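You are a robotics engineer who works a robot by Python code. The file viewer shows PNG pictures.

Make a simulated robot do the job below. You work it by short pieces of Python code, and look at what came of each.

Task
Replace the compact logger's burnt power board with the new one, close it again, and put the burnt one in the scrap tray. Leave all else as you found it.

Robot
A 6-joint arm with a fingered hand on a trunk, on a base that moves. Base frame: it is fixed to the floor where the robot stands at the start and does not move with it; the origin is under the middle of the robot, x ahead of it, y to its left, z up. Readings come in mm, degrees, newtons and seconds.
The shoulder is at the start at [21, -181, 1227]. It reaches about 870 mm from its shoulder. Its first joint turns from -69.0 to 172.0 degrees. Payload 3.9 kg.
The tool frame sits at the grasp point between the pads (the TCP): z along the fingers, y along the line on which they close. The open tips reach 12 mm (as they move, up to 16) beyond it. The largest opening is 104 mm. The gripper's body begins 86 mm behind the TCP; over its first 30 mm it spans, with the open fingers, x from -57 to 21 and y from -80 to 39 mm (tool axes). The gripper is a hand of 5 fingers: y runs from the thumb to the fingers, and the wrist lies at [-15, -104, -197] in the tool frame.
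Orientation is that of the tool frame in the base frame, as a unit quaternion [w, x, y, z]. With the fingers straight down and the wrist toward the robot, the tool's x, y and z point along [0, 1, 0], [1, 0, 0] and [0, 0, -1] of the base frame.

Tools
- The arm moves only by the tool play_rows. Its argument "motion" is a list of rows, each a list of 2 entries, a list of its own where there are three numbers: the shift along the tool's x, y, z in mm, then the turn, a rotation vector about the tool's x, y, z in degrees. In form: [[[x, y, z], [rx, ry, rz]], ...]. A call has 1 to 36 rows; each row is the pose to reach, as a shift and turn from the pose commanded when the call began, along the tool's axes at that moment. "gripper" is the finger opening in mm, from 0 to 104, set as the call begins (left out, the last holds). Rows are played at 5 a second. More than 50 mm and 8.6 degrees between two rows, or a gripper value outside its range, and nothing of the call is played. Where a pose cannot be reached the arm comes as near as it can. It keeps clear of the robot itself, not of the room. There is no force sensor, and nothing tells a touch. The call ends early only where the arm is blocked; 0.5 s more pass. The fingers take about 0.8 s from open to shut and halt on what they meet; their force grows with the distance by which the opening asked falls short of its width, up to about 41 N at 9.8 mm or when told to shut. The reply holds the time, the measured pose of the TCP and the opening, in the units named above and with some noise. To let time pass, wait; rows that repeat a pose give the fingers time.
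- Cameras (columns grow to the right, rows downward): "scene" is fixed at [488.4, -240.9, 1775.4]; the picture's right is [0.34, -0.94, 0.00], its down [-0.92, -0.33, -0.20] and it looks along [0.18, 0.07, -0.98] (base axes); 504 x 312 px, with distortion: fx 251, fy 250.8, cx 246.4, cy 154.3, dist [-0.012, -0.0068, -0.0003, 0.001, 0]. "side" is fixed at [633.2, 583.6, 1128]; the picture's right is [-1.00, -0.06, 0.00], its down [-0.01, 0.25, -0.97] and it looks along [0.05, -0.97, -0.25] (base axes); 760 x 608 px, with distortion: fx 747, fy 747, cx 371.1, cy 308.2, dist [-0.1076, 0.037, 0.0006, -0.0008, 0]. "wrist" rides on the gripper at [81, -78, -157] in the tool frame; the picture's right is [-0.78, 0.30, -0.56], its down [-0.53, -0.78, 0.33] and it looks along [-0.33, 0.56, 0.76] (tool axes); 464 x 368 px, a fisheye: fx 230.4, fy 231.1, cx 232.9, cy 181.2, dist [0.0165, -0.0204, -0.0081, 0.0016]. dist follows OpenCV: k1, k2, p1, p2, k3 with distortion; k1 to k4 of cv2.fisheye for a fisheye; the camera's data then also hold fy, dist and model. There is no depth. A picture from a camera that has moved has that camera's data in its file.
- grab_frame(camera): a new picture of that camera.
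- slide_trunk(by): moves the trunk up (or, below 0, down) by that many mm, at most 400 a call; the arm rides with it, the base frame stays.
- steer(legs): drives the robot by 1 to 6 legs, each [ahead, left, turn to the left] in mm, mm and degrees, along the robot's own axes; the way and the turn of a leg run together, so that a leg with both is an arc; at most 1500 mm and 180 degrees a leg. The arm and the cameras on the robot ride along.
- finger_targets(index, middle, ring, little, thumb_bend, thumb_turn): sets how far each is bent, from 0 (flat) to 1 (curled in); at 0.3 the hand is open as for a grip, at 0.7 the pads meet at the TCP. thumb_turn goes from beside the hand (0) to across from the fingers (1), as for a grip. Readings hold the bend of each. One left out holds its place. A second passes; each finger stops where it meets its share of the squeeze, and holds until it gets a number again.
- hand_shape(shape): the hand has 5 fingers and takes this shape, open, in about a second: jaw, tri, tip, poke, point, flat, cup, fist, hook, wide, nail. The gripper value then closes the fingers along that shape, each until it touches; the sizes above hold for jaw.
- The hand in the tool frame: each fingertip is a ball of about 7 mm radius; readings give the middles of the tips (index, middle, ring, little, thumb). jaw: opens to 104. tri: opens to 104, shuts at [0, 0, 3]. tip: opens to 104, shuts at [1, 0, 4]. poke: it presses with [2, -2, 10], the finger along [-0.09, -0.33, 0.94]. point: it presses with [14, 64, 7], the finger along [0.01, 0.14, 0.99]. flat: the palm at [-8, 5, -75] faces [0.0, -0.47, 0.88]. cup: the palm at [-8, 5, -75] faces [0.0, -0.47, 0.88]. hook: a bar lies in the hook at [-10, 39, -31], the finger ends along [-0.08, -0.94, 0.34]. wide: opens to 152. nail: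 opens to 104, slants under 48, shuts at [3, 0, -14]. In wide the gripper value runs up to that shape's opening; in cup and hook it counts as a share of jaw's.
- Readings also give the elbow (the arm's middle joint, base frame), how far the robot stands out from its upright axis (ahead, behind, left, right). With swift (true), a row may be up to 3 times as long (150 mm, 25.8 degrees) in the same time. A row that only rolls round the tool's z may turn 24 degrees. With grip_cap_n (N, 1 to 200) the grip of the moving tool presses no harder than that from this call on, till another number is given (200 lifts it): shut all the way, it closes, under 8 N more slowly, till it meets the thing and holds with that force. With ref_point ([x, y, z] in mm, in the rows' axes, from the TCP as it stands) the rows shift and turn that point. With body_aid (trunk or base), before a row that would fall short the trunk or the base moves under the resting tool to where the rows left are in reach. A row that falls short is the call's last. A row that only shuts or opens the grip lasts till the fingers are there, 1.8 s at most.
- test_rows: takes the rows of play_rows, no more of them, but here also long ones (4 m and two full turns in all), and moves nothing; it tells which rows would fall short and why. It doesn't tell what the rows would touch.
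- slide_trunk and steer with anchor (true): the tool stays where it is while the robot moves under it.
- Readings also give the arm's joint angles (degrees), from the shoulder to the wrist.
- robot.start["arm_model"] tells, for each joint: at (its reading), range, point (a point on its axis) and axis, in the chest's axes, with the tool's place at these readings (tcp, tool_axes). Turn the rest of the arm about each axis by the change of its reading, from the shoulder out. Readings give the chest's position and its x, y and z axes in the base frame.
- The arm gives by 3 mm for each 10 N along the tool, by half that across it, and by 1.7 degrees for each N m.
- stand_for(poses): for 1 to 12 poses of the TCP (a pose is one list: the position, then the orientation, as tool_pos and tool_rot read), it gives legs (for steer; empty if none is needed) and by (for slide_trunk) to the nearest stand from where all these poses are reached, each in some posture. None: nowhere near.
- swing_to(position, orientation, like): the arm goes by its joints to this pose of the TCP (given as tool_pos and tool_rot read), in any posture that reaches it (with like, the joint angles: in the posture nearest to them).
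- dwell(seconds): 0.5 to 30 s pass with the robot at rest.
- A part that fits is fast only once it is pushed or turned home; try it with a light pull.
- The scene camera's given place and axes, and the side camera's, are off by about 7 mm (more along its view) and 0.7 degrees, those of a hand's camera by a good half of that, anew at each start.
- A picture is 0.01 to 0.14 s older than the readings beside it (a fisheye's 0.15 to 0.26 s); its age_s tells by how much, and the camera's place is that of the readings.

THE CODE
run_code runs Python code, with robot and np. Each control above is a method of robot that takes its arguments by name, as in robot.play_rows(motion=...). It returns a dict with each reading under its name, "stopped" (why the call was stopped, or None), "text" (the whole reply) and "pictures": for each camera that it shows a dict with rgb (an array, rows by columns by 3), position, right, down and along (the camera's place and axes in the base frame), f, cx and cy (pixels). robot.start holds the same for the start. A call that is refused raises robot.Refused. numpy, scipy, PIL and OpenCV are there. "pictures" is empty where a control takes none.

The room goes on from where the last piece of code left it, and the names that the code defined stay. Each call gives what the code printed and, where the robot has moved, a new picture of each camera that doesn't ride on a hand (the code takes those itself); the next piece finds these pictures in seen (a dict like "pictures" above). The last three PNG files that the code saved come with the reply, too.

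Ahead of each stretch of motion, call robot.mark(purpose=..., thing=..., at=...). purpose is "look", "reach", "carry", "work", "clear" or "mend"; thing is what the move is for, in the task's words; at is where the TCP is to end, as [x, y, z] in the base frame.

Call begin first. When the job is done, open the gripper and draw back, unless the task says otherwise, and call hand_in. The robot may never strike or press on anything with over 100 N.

Request:
begin()

```text
The code runs in /workdir/runs/start0.
clock: 0.0
tool_pos: [368.5, -296.0, 938.6]
tool_rot: [-0.001, 0.707, 0.708, 0.0]
width: 103.8
shape: jaw
bend: [0.3, 0.3, 0.3, 0.3, 0.3, 0.97]
fingertips: [[5.9, 57.6, 2.6], [-10.7, 58.9, 4.0], [-28.2, 59.6, -0.2], [-42.0, 56.9, -19.0], [0.2, -58.8, 1.3]]
joint angles: [-26.2, 82.7, 0.0, 144.1, 28.1, -60.6, 67.2]
elbow: [26.9, -509.8, 1177.4]
trunk travel left (down, up): [-332.0, 126.0]
robot x, y, heading: [-3.0, -0.7, -0.0]
stands out: [445.0, 284.0, 284.0, 586.0]
chest position: [-18.2, -5.4, 1227.7]
chest axes: [[0.9991, 0.0002, -0.043], [0.0, 1.0, 0.0036], [0.043, -0.0036, 0.9991]]
at 0 s; pictures: scene, side
```

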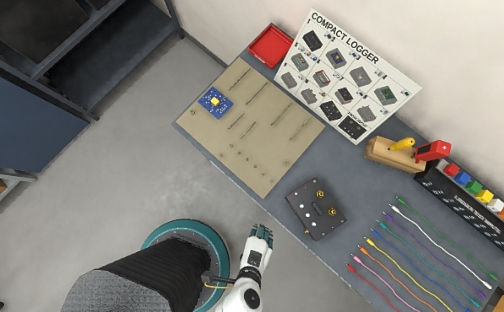

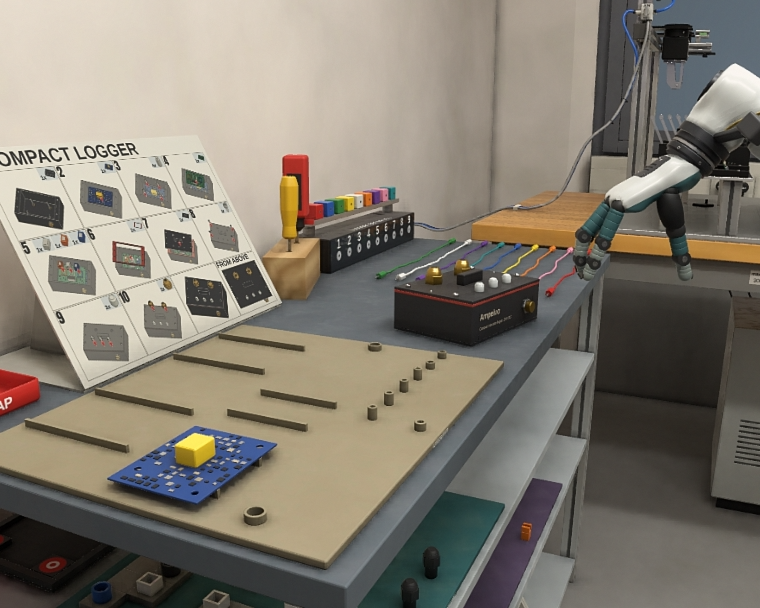

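```python
import numpy as np, cv2
from PIL import Image
print(robot.start.keys())
for k,v in robot.start.items():
    if k not in('pictures',): print(k, v)
def save(img,name,scale=1,box=None):
    im=Image.fromarray(img)
    if box: im=im.crop(box)
    im=im.resize((int(im.width*scale),int(im.height*scale)),Image.LANCZOS)
    im.save(name)
P=robot.start['pictures']
for k in P: print(k,{a:b for a,b in P[k].items() if a!='rgb'})
save(P['scene']['rgb'],'a.png',4,(150,0,504,312))
save(P['side']['rgb'],'b.png',4,(0,120,300,400))
w=robot.grab_frame(camera='wrist')
print(w.keys())
save(w['pictures']['wrist']['rgb'],'c.png',2.5)
print({a:b for a,b in w['pictures']['wrist'].items() if a!='rgb'})
```

```text
dict_keys(['stopped', 'text', 'clock', 'tool_pos', 'tool_rot', 'width', 'shape', 'bend', 'fingertips', 'joint angles', 'elbow', 'trunk travel left (down, up)', 'robot x, y, heading', 'stands out', 'chest position', 'chest axes', 'pictures', 'arm_model'])
stopped None
text clock: 0.0
tool_pos: [368.5, -296.0, 938.6]
tool_rot: [-0.001, 0.707, 0.708, 0.0]
width: 103.8
shape: jaw
bend: [0.3, 0.3, 0.3, 0.3, 0.3, 0.97]
fingertips: [[5.9, 57.6, 2.6], [-10.7, 58.9, 4.0], [-28.2, 59.6, -0.2], [-42.0, 56.9, -19.0], [0.2, -58.8, 1.3]]
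joint angles: [-26.2, 82.7, 0.0, 144.1, 28.1, -60.6, 67.2]
elbow: [26.9, -509.8, 1177.4]
trunk travel left (down, up): [-332.0, 126.0]
robot x, y, heading: [-3.0, -0.7, -0.0]
stands out: [445.0, 284.0, 284.0, 586.0]
chest position: [-18.2, -5.4, 1227.7]
chest axes: [[0.9991, 0.0002, -0.043], [0.0, 1.0, 0.0036], [0.043, -0.0036, 0.9991]]
clock 0.0
tool_pos [368.5, -296.0, 938.6]
tool_rot [-0.001, 0.707, 0.708, 0.0]
width 103.8
shape jaw
bend [0.3, 0.3, 0.3, 0.3, 0.3, 0.97]
fingertips [[5.9, 57.6, 2.6], [-10.7, 58.9, 4.0], [-28.2, 59.6, -0.2], [-42.0, 56.9, -19.0], [0.2, -58.8, 1.3]]
joint angles [-26.2, 82.7, 0.0, 144.1, 28.1, -60.6, 67.2]
elbow [26.9, -509.8, 1177.4]
trunk travel left (down, up) [-332.0, 126.0]
robot x, y, heading [-3.0, -0.7, -0.0]
stands out [445.0, 284.0, 284.0, 586.0]
chest position [-18.2, -5.4, 1227.7]
chest axes [[0.9991, 0.0002, -0.043], [0.0, 1.0, 0.0036], [0.043, -0.0036, 0.9991]]
arm_model {'at': [-26.15, 82.72, 0.0, 144.07, 28.1, -60.57, 67.2], 'range': [[-66.0, 170.0], [-23.0, 147.0], [0.0, 0.0], [2.0, 144.0], [-164.0, 164.0], [-115.0, 115.0], [-172.0, 172.0]], 'point': [[39.8, -107.2, 1.5], [39.8, -176.9, 1.7], [34.3, -275.4, -9.2], [48.1, -505.4, -47.9], [124.3, -445.0, -76.9], [286.2, -303.3, -75.6], [321.1, -303.5, -118.1]], 'axis': [[-0.0002, -1.0, 0.0036], [-0.8976, 0.0017, 0.4407], [0.0, 0.0, 0.0], [0.4371, -0.1236, 0.8909], [0.5721, 0.8025, -0.1694], [0.7125, -0.3839, 0.5873], [0.635, -0.0035, -0.7725]], 'slides': [False, False, False, False, False, False, False], 'tcp': [398.9, -289.2, -268.3], 'tool_axes': [[-0.0008, 1.0, -0.0051], [0.9991, 0.001, 0.0422], [0.0422, -0.0051, -0.9991]]}
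scene {'position': array([ 488.4, -240.9, 1775.4]), 'right': array([ 0.3394, -0.9406,  0.    ]), 'down': array([-0.9225, -0.3328, -0.1957]), 'along': array([ 0.1841,  0.0664, -0.9807]), 'f': 251.0, 'cx': 246.4, 'cy': 154.3, 'fy': 250.8, 'dist': array([-0.012 , -0.0068, -0.0003,  0.001 ,  0.    ]), 'model': 'radial', 'age_s': 0.112}
wrist {'position': array([ 291.2, -215. , 1095.9]), 'right': array([ 0.2978, -0.777 ,  0.5546]), 'down': array([-0.7761, -0.5353, -0.3332]), 'along': array([ 0.5558, -0.3313, -0.7624]), 'f': 230.4, 'cx': 232.9, 'cy': 181.2, 'fy': 231.1, 'dist': array([ 0.0165, -0.0204, -0.0081,  0.0016]), 'model': 'fisheye', 'age_s': 0.239}
side {'position': array([ 633.2,  583.6, 1128. ]), 'right': array([-0.9985, -0.0556,  0.    ]), 'down': array([-0.014 ,  0.2512, -0.9678]), 'along': array([ 0.0538, -0.9663, -0.2516]), 'f': 747.0, 'cx': 371.1, 'cy': 308.2, 'fy': 747.0, 'dist': array([-0.1076,  0.037 ,  0.0006, -0.0008,  0.    ]), 'model': 'radial', 'age_s': 0.101}
dict_keys(['stopped', 'text', 'taken', 'pictures'])
{'position': array([ 291.2, -215. , 1095.9]), 'right': array([ 0.2978, -0.777 ,  0.5546]), 'down': array([-0.7761, -0.5353, -0.3332]), 'along': array([ 0.5558, -0.3313, -0.7624]), 'f': 230.4, 'cx': 232.9, 'cy': 181.2, 'fy': 231.1, 'dist': array([ 0.0165, -0.0204, -0.0081,  0.0016]), 'model': 'fisheye', 'age_s': 0.239}
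at 0 s; pictures: a.png, b.png, c.png
```

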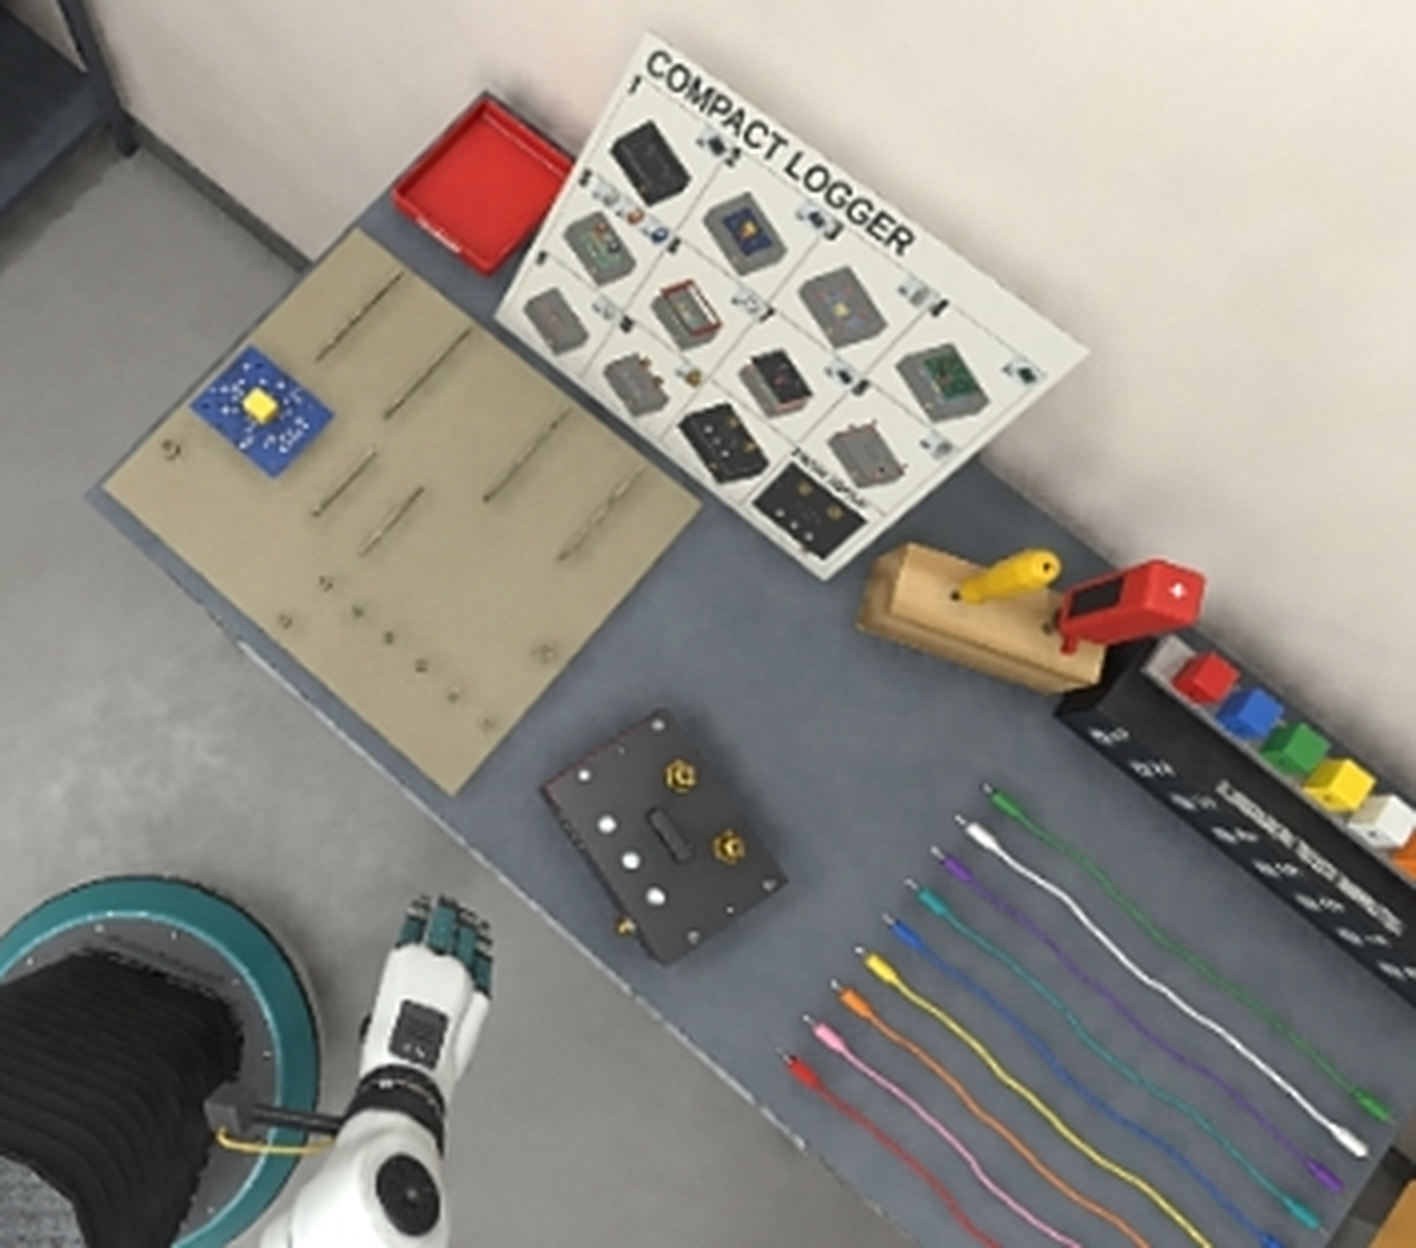

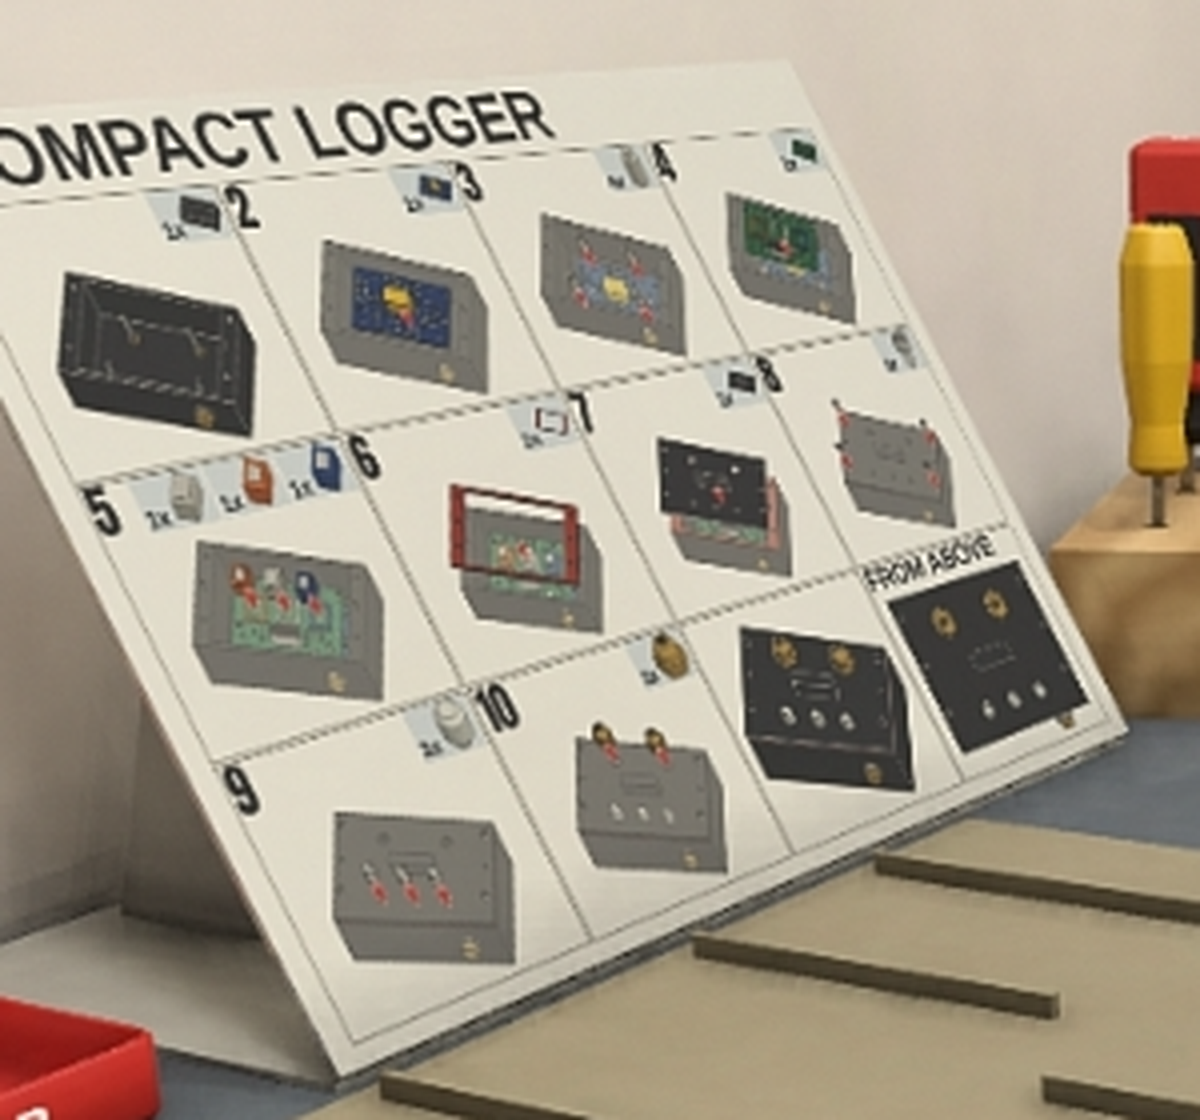

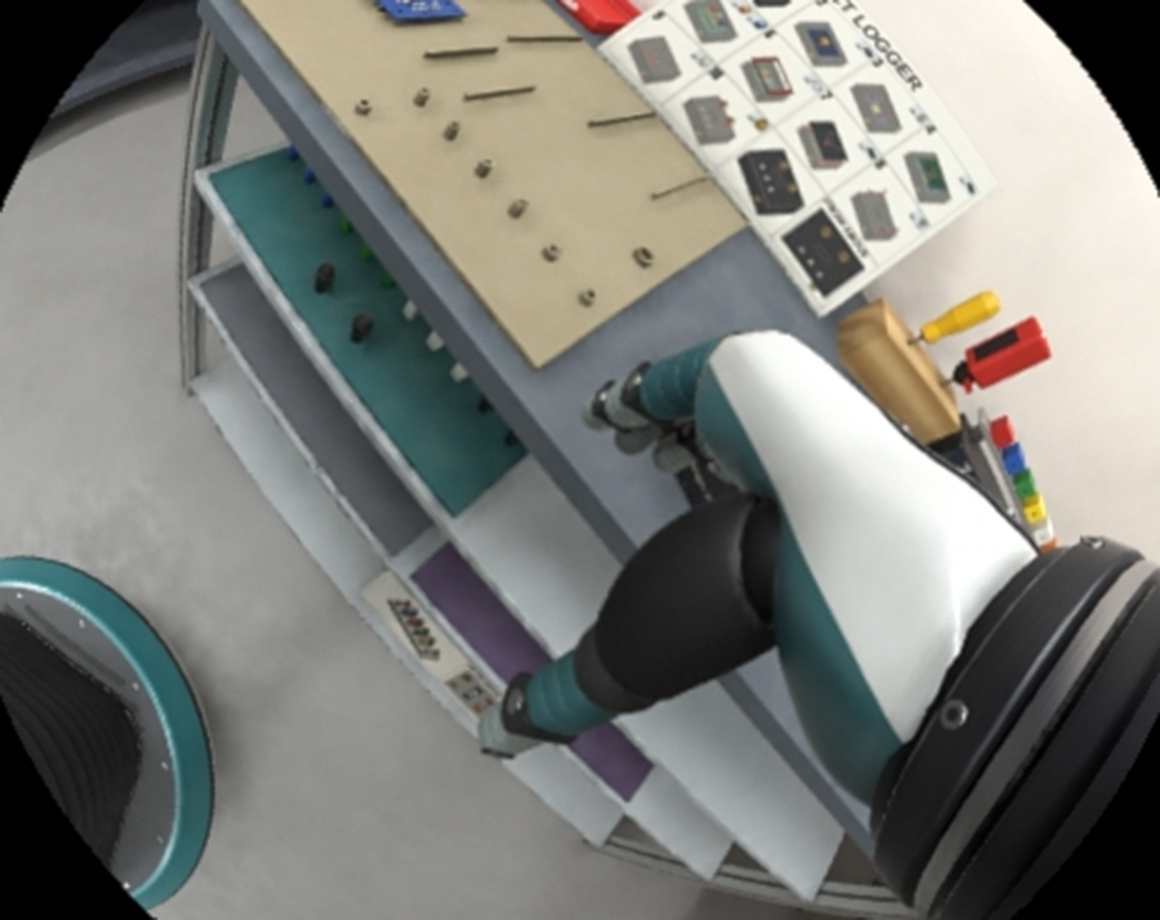

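```python
def grab(cam,n=1):
    acc=None
    for i in range(n):
        p=robot.grab_frame(camera=cam)['pictures'][cam]
        acc=p['rgb'].astype(float) if acc is None else acc+p['rgb']
    p=dict(p); p['rgb']=np.clip(acc/n+0.5,0,255).astype(np.uint8); p['f32']=(acc/n).astype(np.float32)
    return p
import time
t=time.time()
S0=grab('side',8); C0=grab('scene',8)
print(time.time()-t)
save(S0['rgb'],'a.png',7,(380,240,560,360))
save(S0['rgb'],'b.png',3,(0,320,520,580))
save(S0['rgb'],'c.png',7,(240,140,430,310))
print(robot.grab_frame(camera='side')['text'])
```

```text
12.587496280670166
taken
at 0 s; pictures: a.png, b.png, c.png
```

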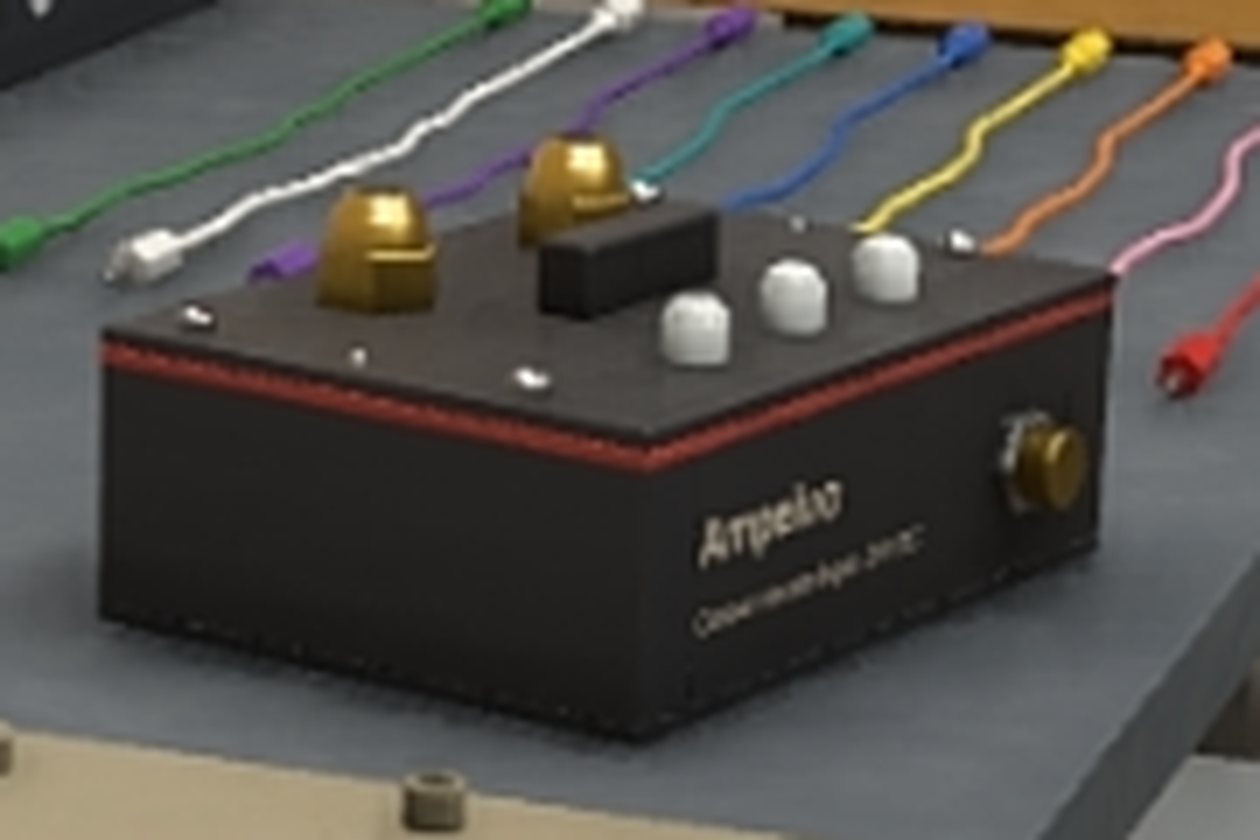

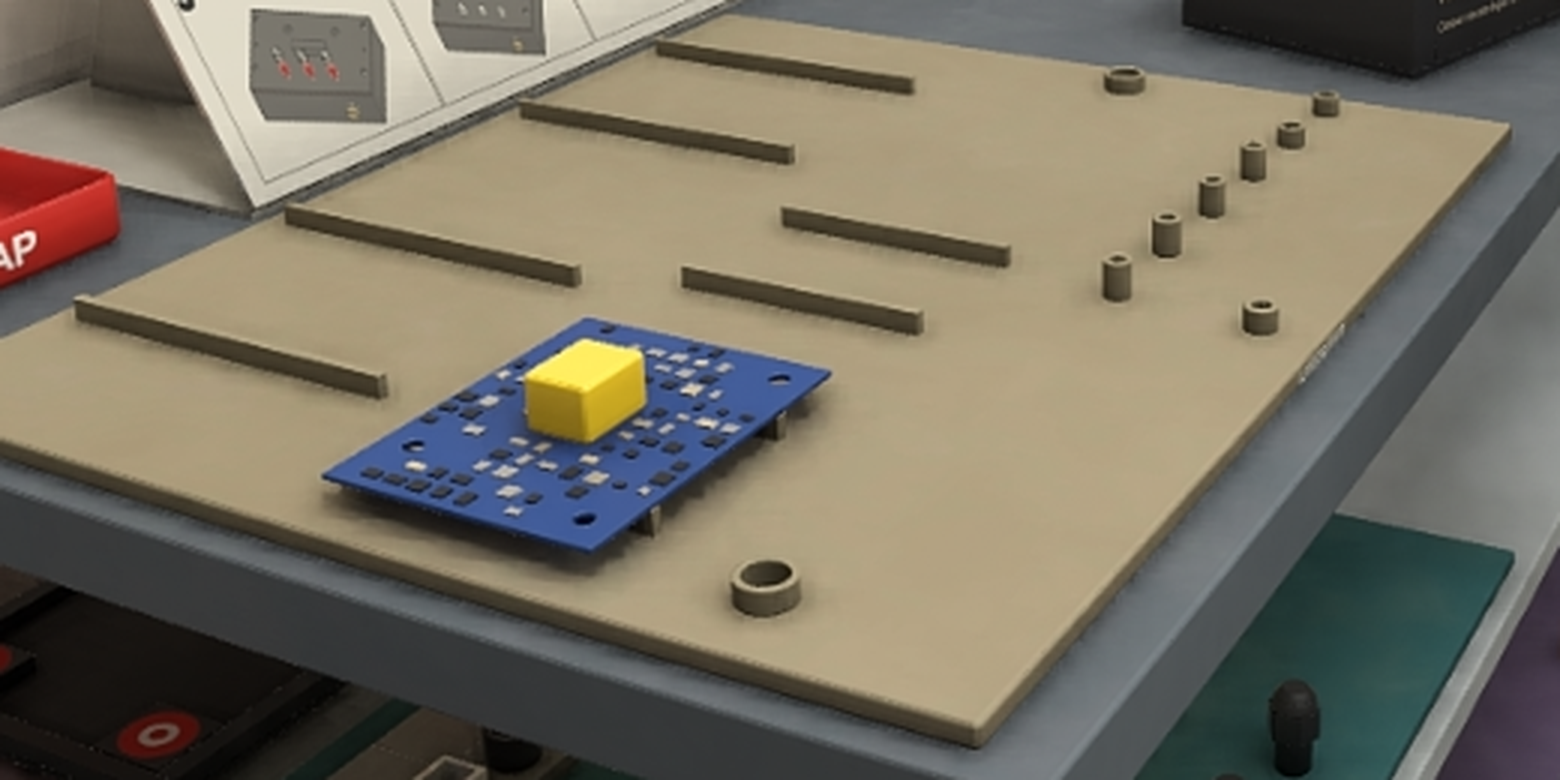

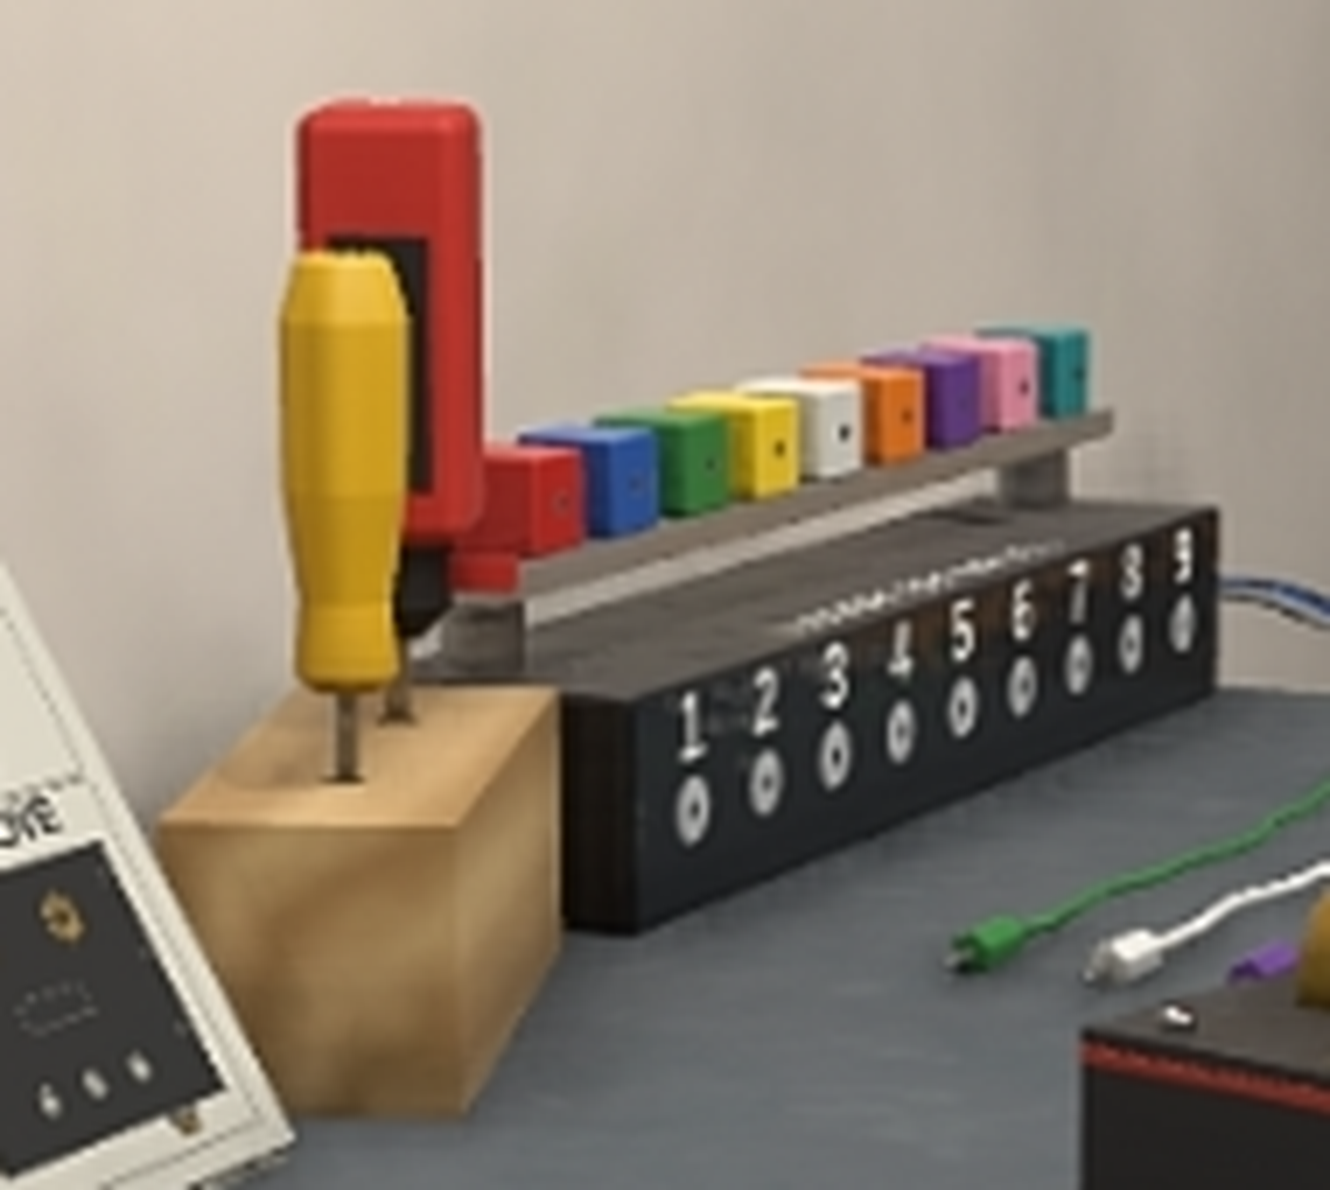

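```python
S0=grab('side',16)
def savef(p,name,scale,box,gamma=1.0,sharp=0):
    f=p['f32'] if 'f32' in p else p['rgb'].astype(np.float32)
    x0,y0,x1,y1=box
    c=f[y0:y1,x0:x1]
    c=cv2.resize(c,None,fx=scale,fy=scale,interpolation=cv2.INTER_CUBIC)
    if sharp: c=c+sharp*(c-cv2.GaussianBlur(c,(0,0),scale*1.0))
    c=255*(np.clip(c,0,255)/255)**gamma
    Image.fromarray(c.astype(np.uint8)).save(name)
savef(S0,'a.png',10,(0,155,130,300),0.8,0.5)
savef(S0,'b.png',10,(100,145,250,285),0.8,0.5)
savef(S0,'c.png',7,(70,255,280,375),0.8,0.5)
```

```text
at 0 s; pictures: a.png, b.png, c.png
```

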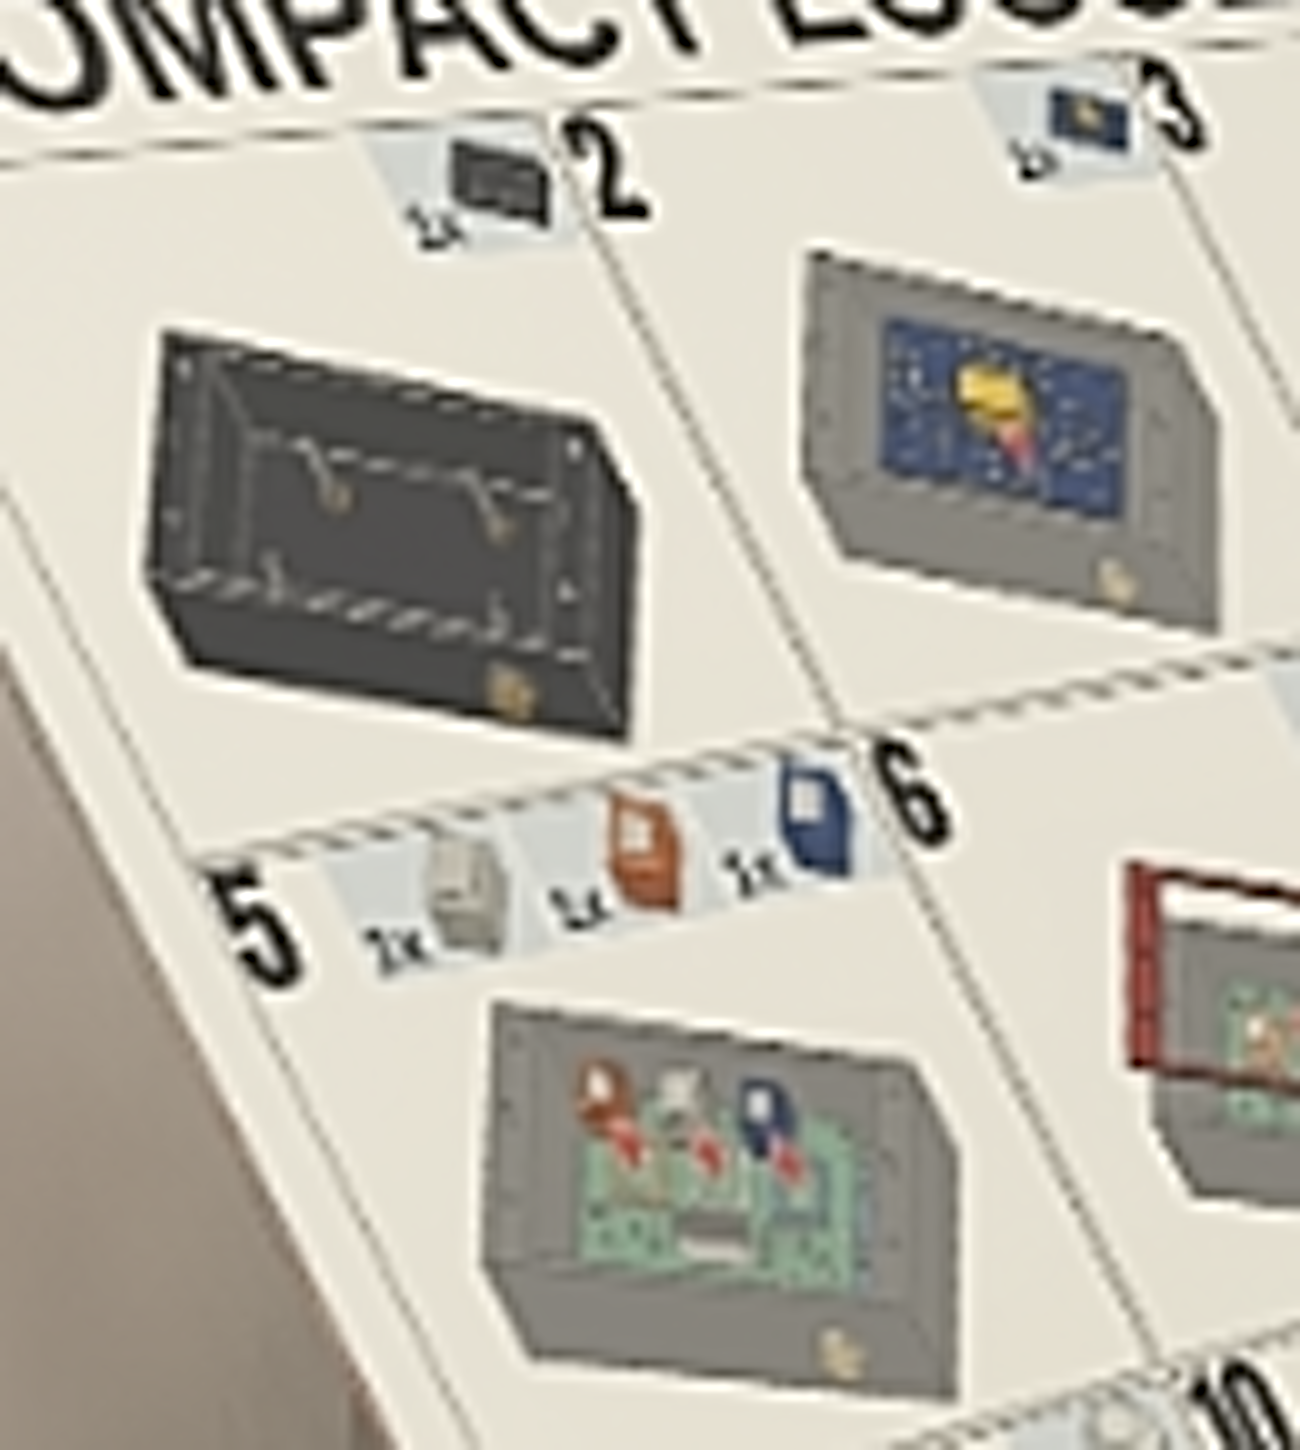

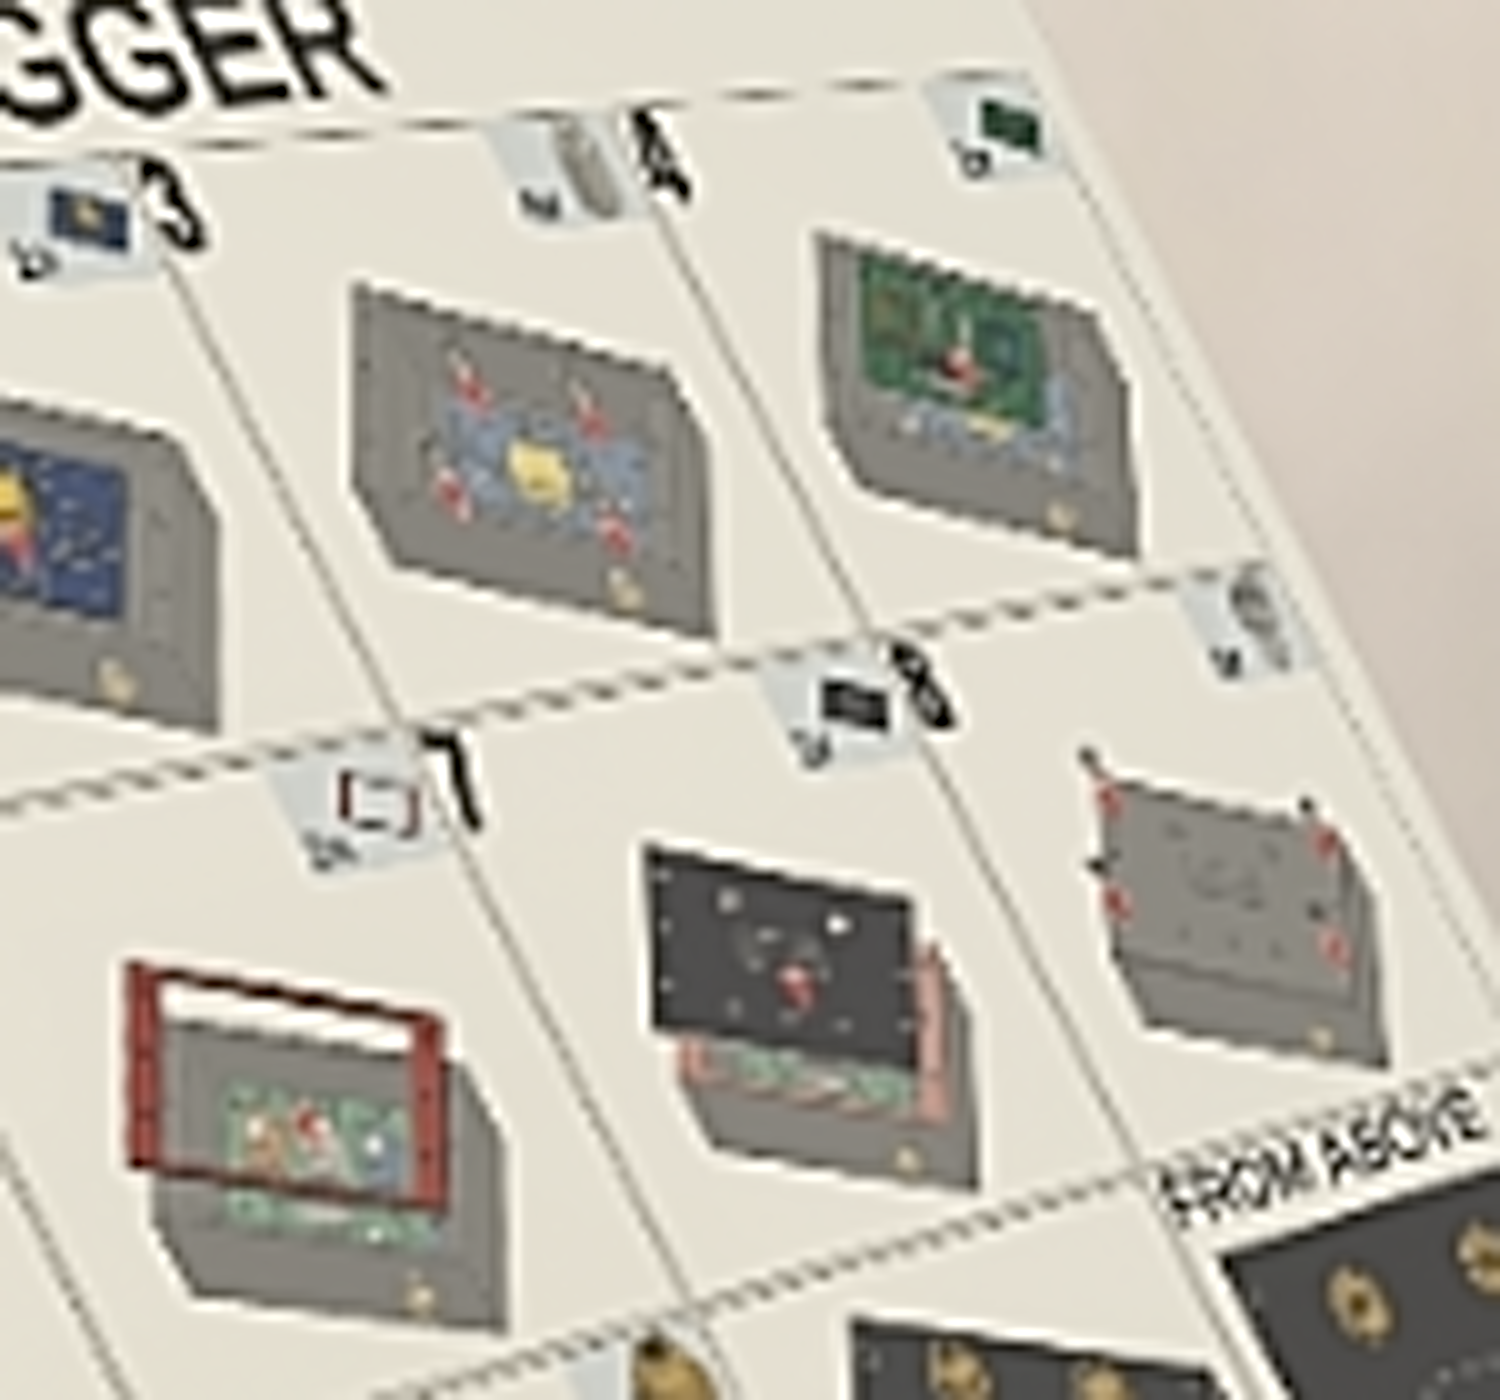

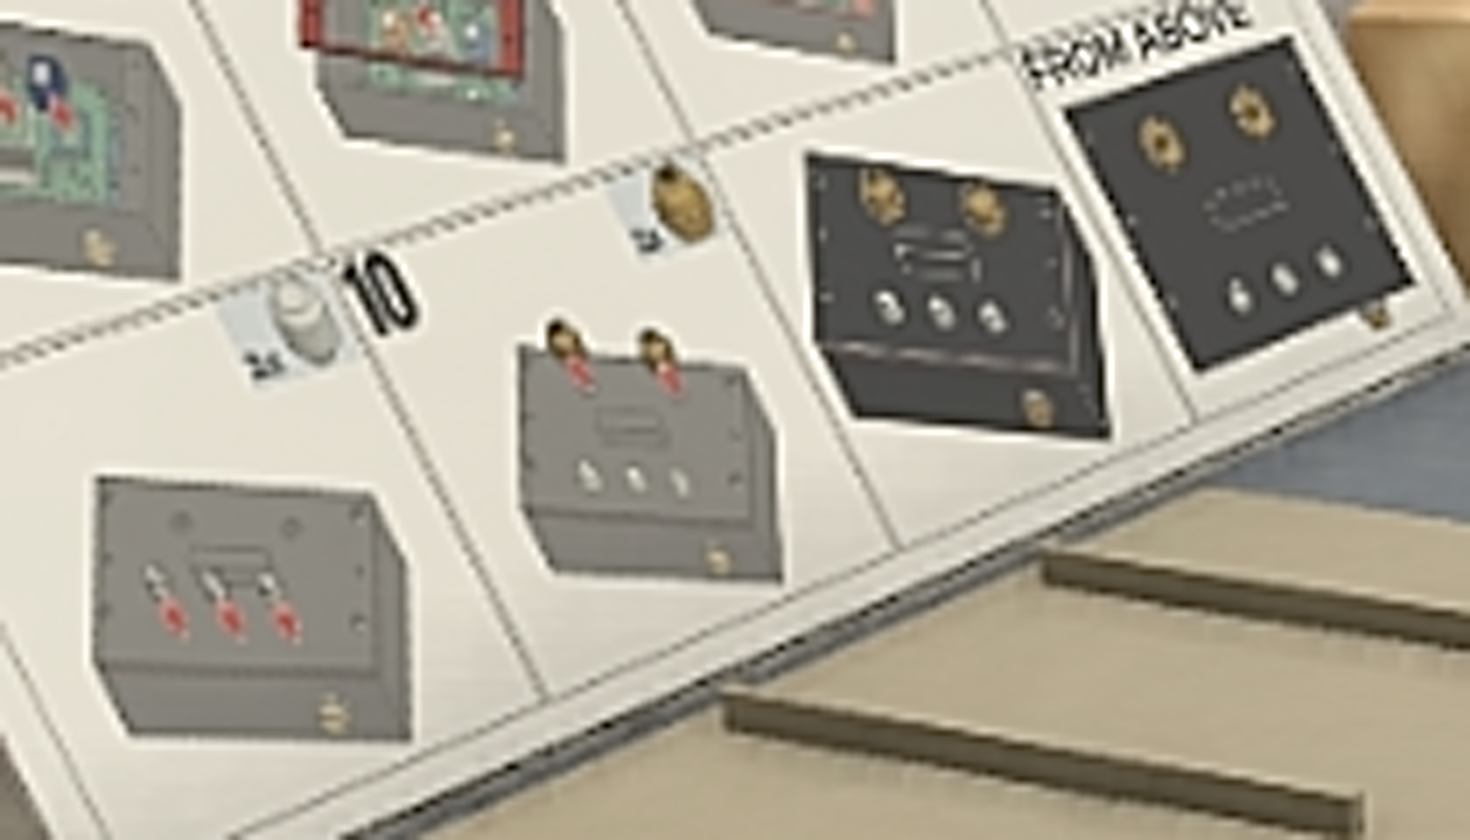

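```python
from scipy.spatial.transform import Rotation as Rot
from scipy.optimize import least_squares
np.set_printoptions(precision=2,suppress=True,linewidth=160)
def camR(p): 
    M=np.array([p['right'],p['down'],p['along']],float)
    U,_,Vt=np.linalg.svd(M); return U@Vt
def proj_c(p,Xc):
    Xc=np.atleast_2d(Xc); d=p['dist']
    if p['model']=='fisheye':
        r=np.hypot(Xc[:,0],Xc[:,1]); th=np.arctan2(r,Xc[:,2])
        td=th*(1+d[0]*th**2+d[1]*th**4+d[2]*th**6+d[3]*th**8)
        s=td/np.maximum(r,1e-9); x=Xc[:,0]*s; y=Xc[:,1]*s
    else:
        a=Xc[:,0]/Xc[:,2]; b=Xc[:,1]/Xc[:,2]; r2=a*a+b*b
        k=1+d[0]*r2+d[1]*r2**2+d[4]*r2**3
        x=a*k+2*d[2]*a*b+d[3]*(r2+2*a*a); y=b*k+d[2]*(r2+2*b*b)+2*d[3]*a*b
    return np.c_[p['f']*x+p['cx'],p['fy']*y+p['cy']]
def proj(p,X):
    X=np.atleast_2d(np.array(X,float))
    return proj_c(p,(X-p['position'])@camR(p).T)
def ray(p,uv):
    K=np.array([[p['f'],0,p['cx']],[0,p['fy'],p['cy']],[0,0,1.]])
    uv=np.array(uv,float).reshape(-1,1,2)
    if p['model']=='fisheye': n=cv2.fisheye.undistortPoints(uv,K,np.array(p['dist'],float))
    else: n=cv2.undistortPoints(uv,K,np.array(p['dist'],float))
    n=n.reshape(-1,2); v=np.c_[n,np.ones(len(n))]@camR(p)
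    return v/np.linalg.norm(v,axis=1,keepdims=True)
def onz(p,uv,z):
    v=ray(p,uv); o=p['position']; return o+v*((z-o[2])/v[:,2])[:,None]
def tri(obs):
    A=np.zeros((3,3)); b=np.zeros(3)
    for p,uv in obs:
        v=ray(p,uv)[0]; M=np.eye(3)-np.outer(v,v); A+=M; b+=M@p['position']
    X=np.linalg.solve(A,b)
    r=least_squares(lambda X:np.concatenate([proj(p,X)[0]-uv for p,uv in obs]),X)
    return r.x, r.fun
def cr(u,v,x0,y0,s): return (x0+u/s-0.5,y0+v/s-0.5)
sc=lambda u,v:cr(u,v,150,0,4)
s1=lambda u,v:cr(u,v,380,240,7)
s2=lambda u,v:cr(u,v,0,320,3)
s3=lambda u,v:cr(u,v,240,140,7)
pts={
'lidBL':(sc(664,708),s1(103,328)),'lidFL':(sc(541,789),s1(650,435)),'lidFR':(sc(665,965),s1(1115,270)),
'scrBL':(sc(658,724),s1(197,317)),'scrFL':(sc(584,775),s1(531,378)),'scrFR':(sc(693,936),s1(961,241)),'scrBR':(sc(769,885),s1(643,190)),
'pinL':(sc(621,750),s1(359,356)),'pinR':(sc(730,910),s1(798,224)),
'lp1':(sc(607,824),s1(697,298)),'lp2':(sc(631,860),s1(794,265)),'lp3':(sc(655,896),s1(887,240)),
'matFL':(sc(103,486),s2(980,728)),'matFR':(sc(454,795),s2(1510,124)),'matBR':(sc(702,511),s2(728,14)),
'pb1':(sc(191,405),s2(590,548)),'pb2':(sc(250,346),s2(323,476)),'pb3':(sc(334,415),s2(587,318)),'pb4':(sc(275,478),s2(831,373)),
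'ring1':(sc(170,449),s2(766,573)),'ring2':(sc(543,654),s2(1125,73)),
'so1':(sc(325,582),s2(1117,260)),'so2':(sc(357,610),s2(1167,218)),'so3':(sc(389,637),s2(1212,180)),'so4':(sc(421,665),s2(1253,146)),
'ytop':(sc(1046,567),s3(343,255)),'rtop':(sc(1178,590),s3(388,103)),'yhole':(sc(957,597),s3(343,778)),'rhole':(sc(1050,628),s3(397,718)),
}
W0={}
for k,(a,b) in pts.items():
    X,r=tri([(C0,a),(S0,b)]); W0[k]=X; print(k,X,r)
```

```text
lidBL [ 658.07 -436.75  894.51] [-0.31  0.83 -0.34 -0.07]
lidFL [ 554.86 -356.76  893.87] [-0.36  0.75 -0.31 -0.04]
lidFR [ 447.35 -498.46  895.81] [-1.06  1.84 -0.93 -0.05]
scrBL [ 639.69 -434.98  897.48] [-0.59  1.51 -0.63 -0.12]
scrFL [ 575.71 -387.32  897.18] [-0.69  1.51 -0.63 -0.09]
scrFR [ 477.91 -513.24  898.52] [-0.98  1.8  -0.91 -0.07]
scrBR [ 541.62 -562.65  898.82] [-0.6   1.26 -0.63 -0.08]
pinL [ 607.81 -411.58  895.37] [-0.6   1.4  -0.59 -0.1 ]
pinR [ 509.85 -537.61  896.72] [-0.77  1.51 -0.76 -0.08]
lp1 [ 542.15 -416.43  906.73] [-0.74  1.51 -0.67 -0.08]
lp2 [ 520.53 -444.09  907.63] [-0.77  1.51 -0.7  -0.08]
lp3 [ 498.8  -471.6   907.23] [-0.86  1.63 -0.79 -0.07]
matFL [689.72 133.66 827.96] [-0.63  1.72 -0.32 -0.07]
matFR [ 521.19 -289.59  836.49] [-1.13  2.11 -0.79 -0.07]
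matBR [ 873.46 -428.42  838.12] [ 0.21 -1.    0.35  0.12]
pb1 [796.5   78.95 840.25] [-0.28  1.27 -0.24 -0.08]
pb2 [880.32  47.61 840.96] [-0.    0.01 -0.   -0.  ]
pb3 [836.23 -58.62 843.46] [-0.12  0.62 -0.15 -0.05]
pb4 [752.69 -27.13 841.81] [-0.4   1.42 -0.33 -0.09]
ring1 [749.86  82.7  837.13] [-0.2   0.72 -0.14 -0.04]
ring2 [ 679.7  -326.4   844.17] [-0.15  0.4  -0.14 -0.03]
so1 [ 671.4  -109.81  846.71] [-0.46  1.22 -0.34 -0.07]
so2 [ 656.1  -147.77  847.37] [-0.48  1.22 -0.36 -0.07]
so3 [ 641.08 -184.91  848.19] [-0.58  1.41 -0.43 -0.08]
so4 [ 626.12 -221.91  848.68] [-0.6   1.42 -0.46 -0.08]
ytop [ 838.73 -652.33 1030.31] [ 0.02 -0.12  0.06  0.02]
rtop [ 839.78 -731.43 1061.9 ] [-0.01  0.03 -0.02 -0.01]
yhole [ 842.11 -652.15  904.91] [-0.04  0.18 -0.09 -0.03]
rhole [ 842.1  -736.82  905.45] [-0.08  0.31 -0.16 -0.05]
at 0 s; pictures: none, as the robot has not moved
```

```python
C0=grab('scene',16); Wr0=grab('wrist',12)
savef(C0,'a.png',14,(360,125,460,185),0.8,0.3)
savef(Wr0,'b.png',12,(325,105,435,195),0.8,0.3)
savef(S0,'c.png',12,(260,145,340,255),0.7,0.3)
```

```text
at 0 s; pictures: a.png, b.png, c.png
```

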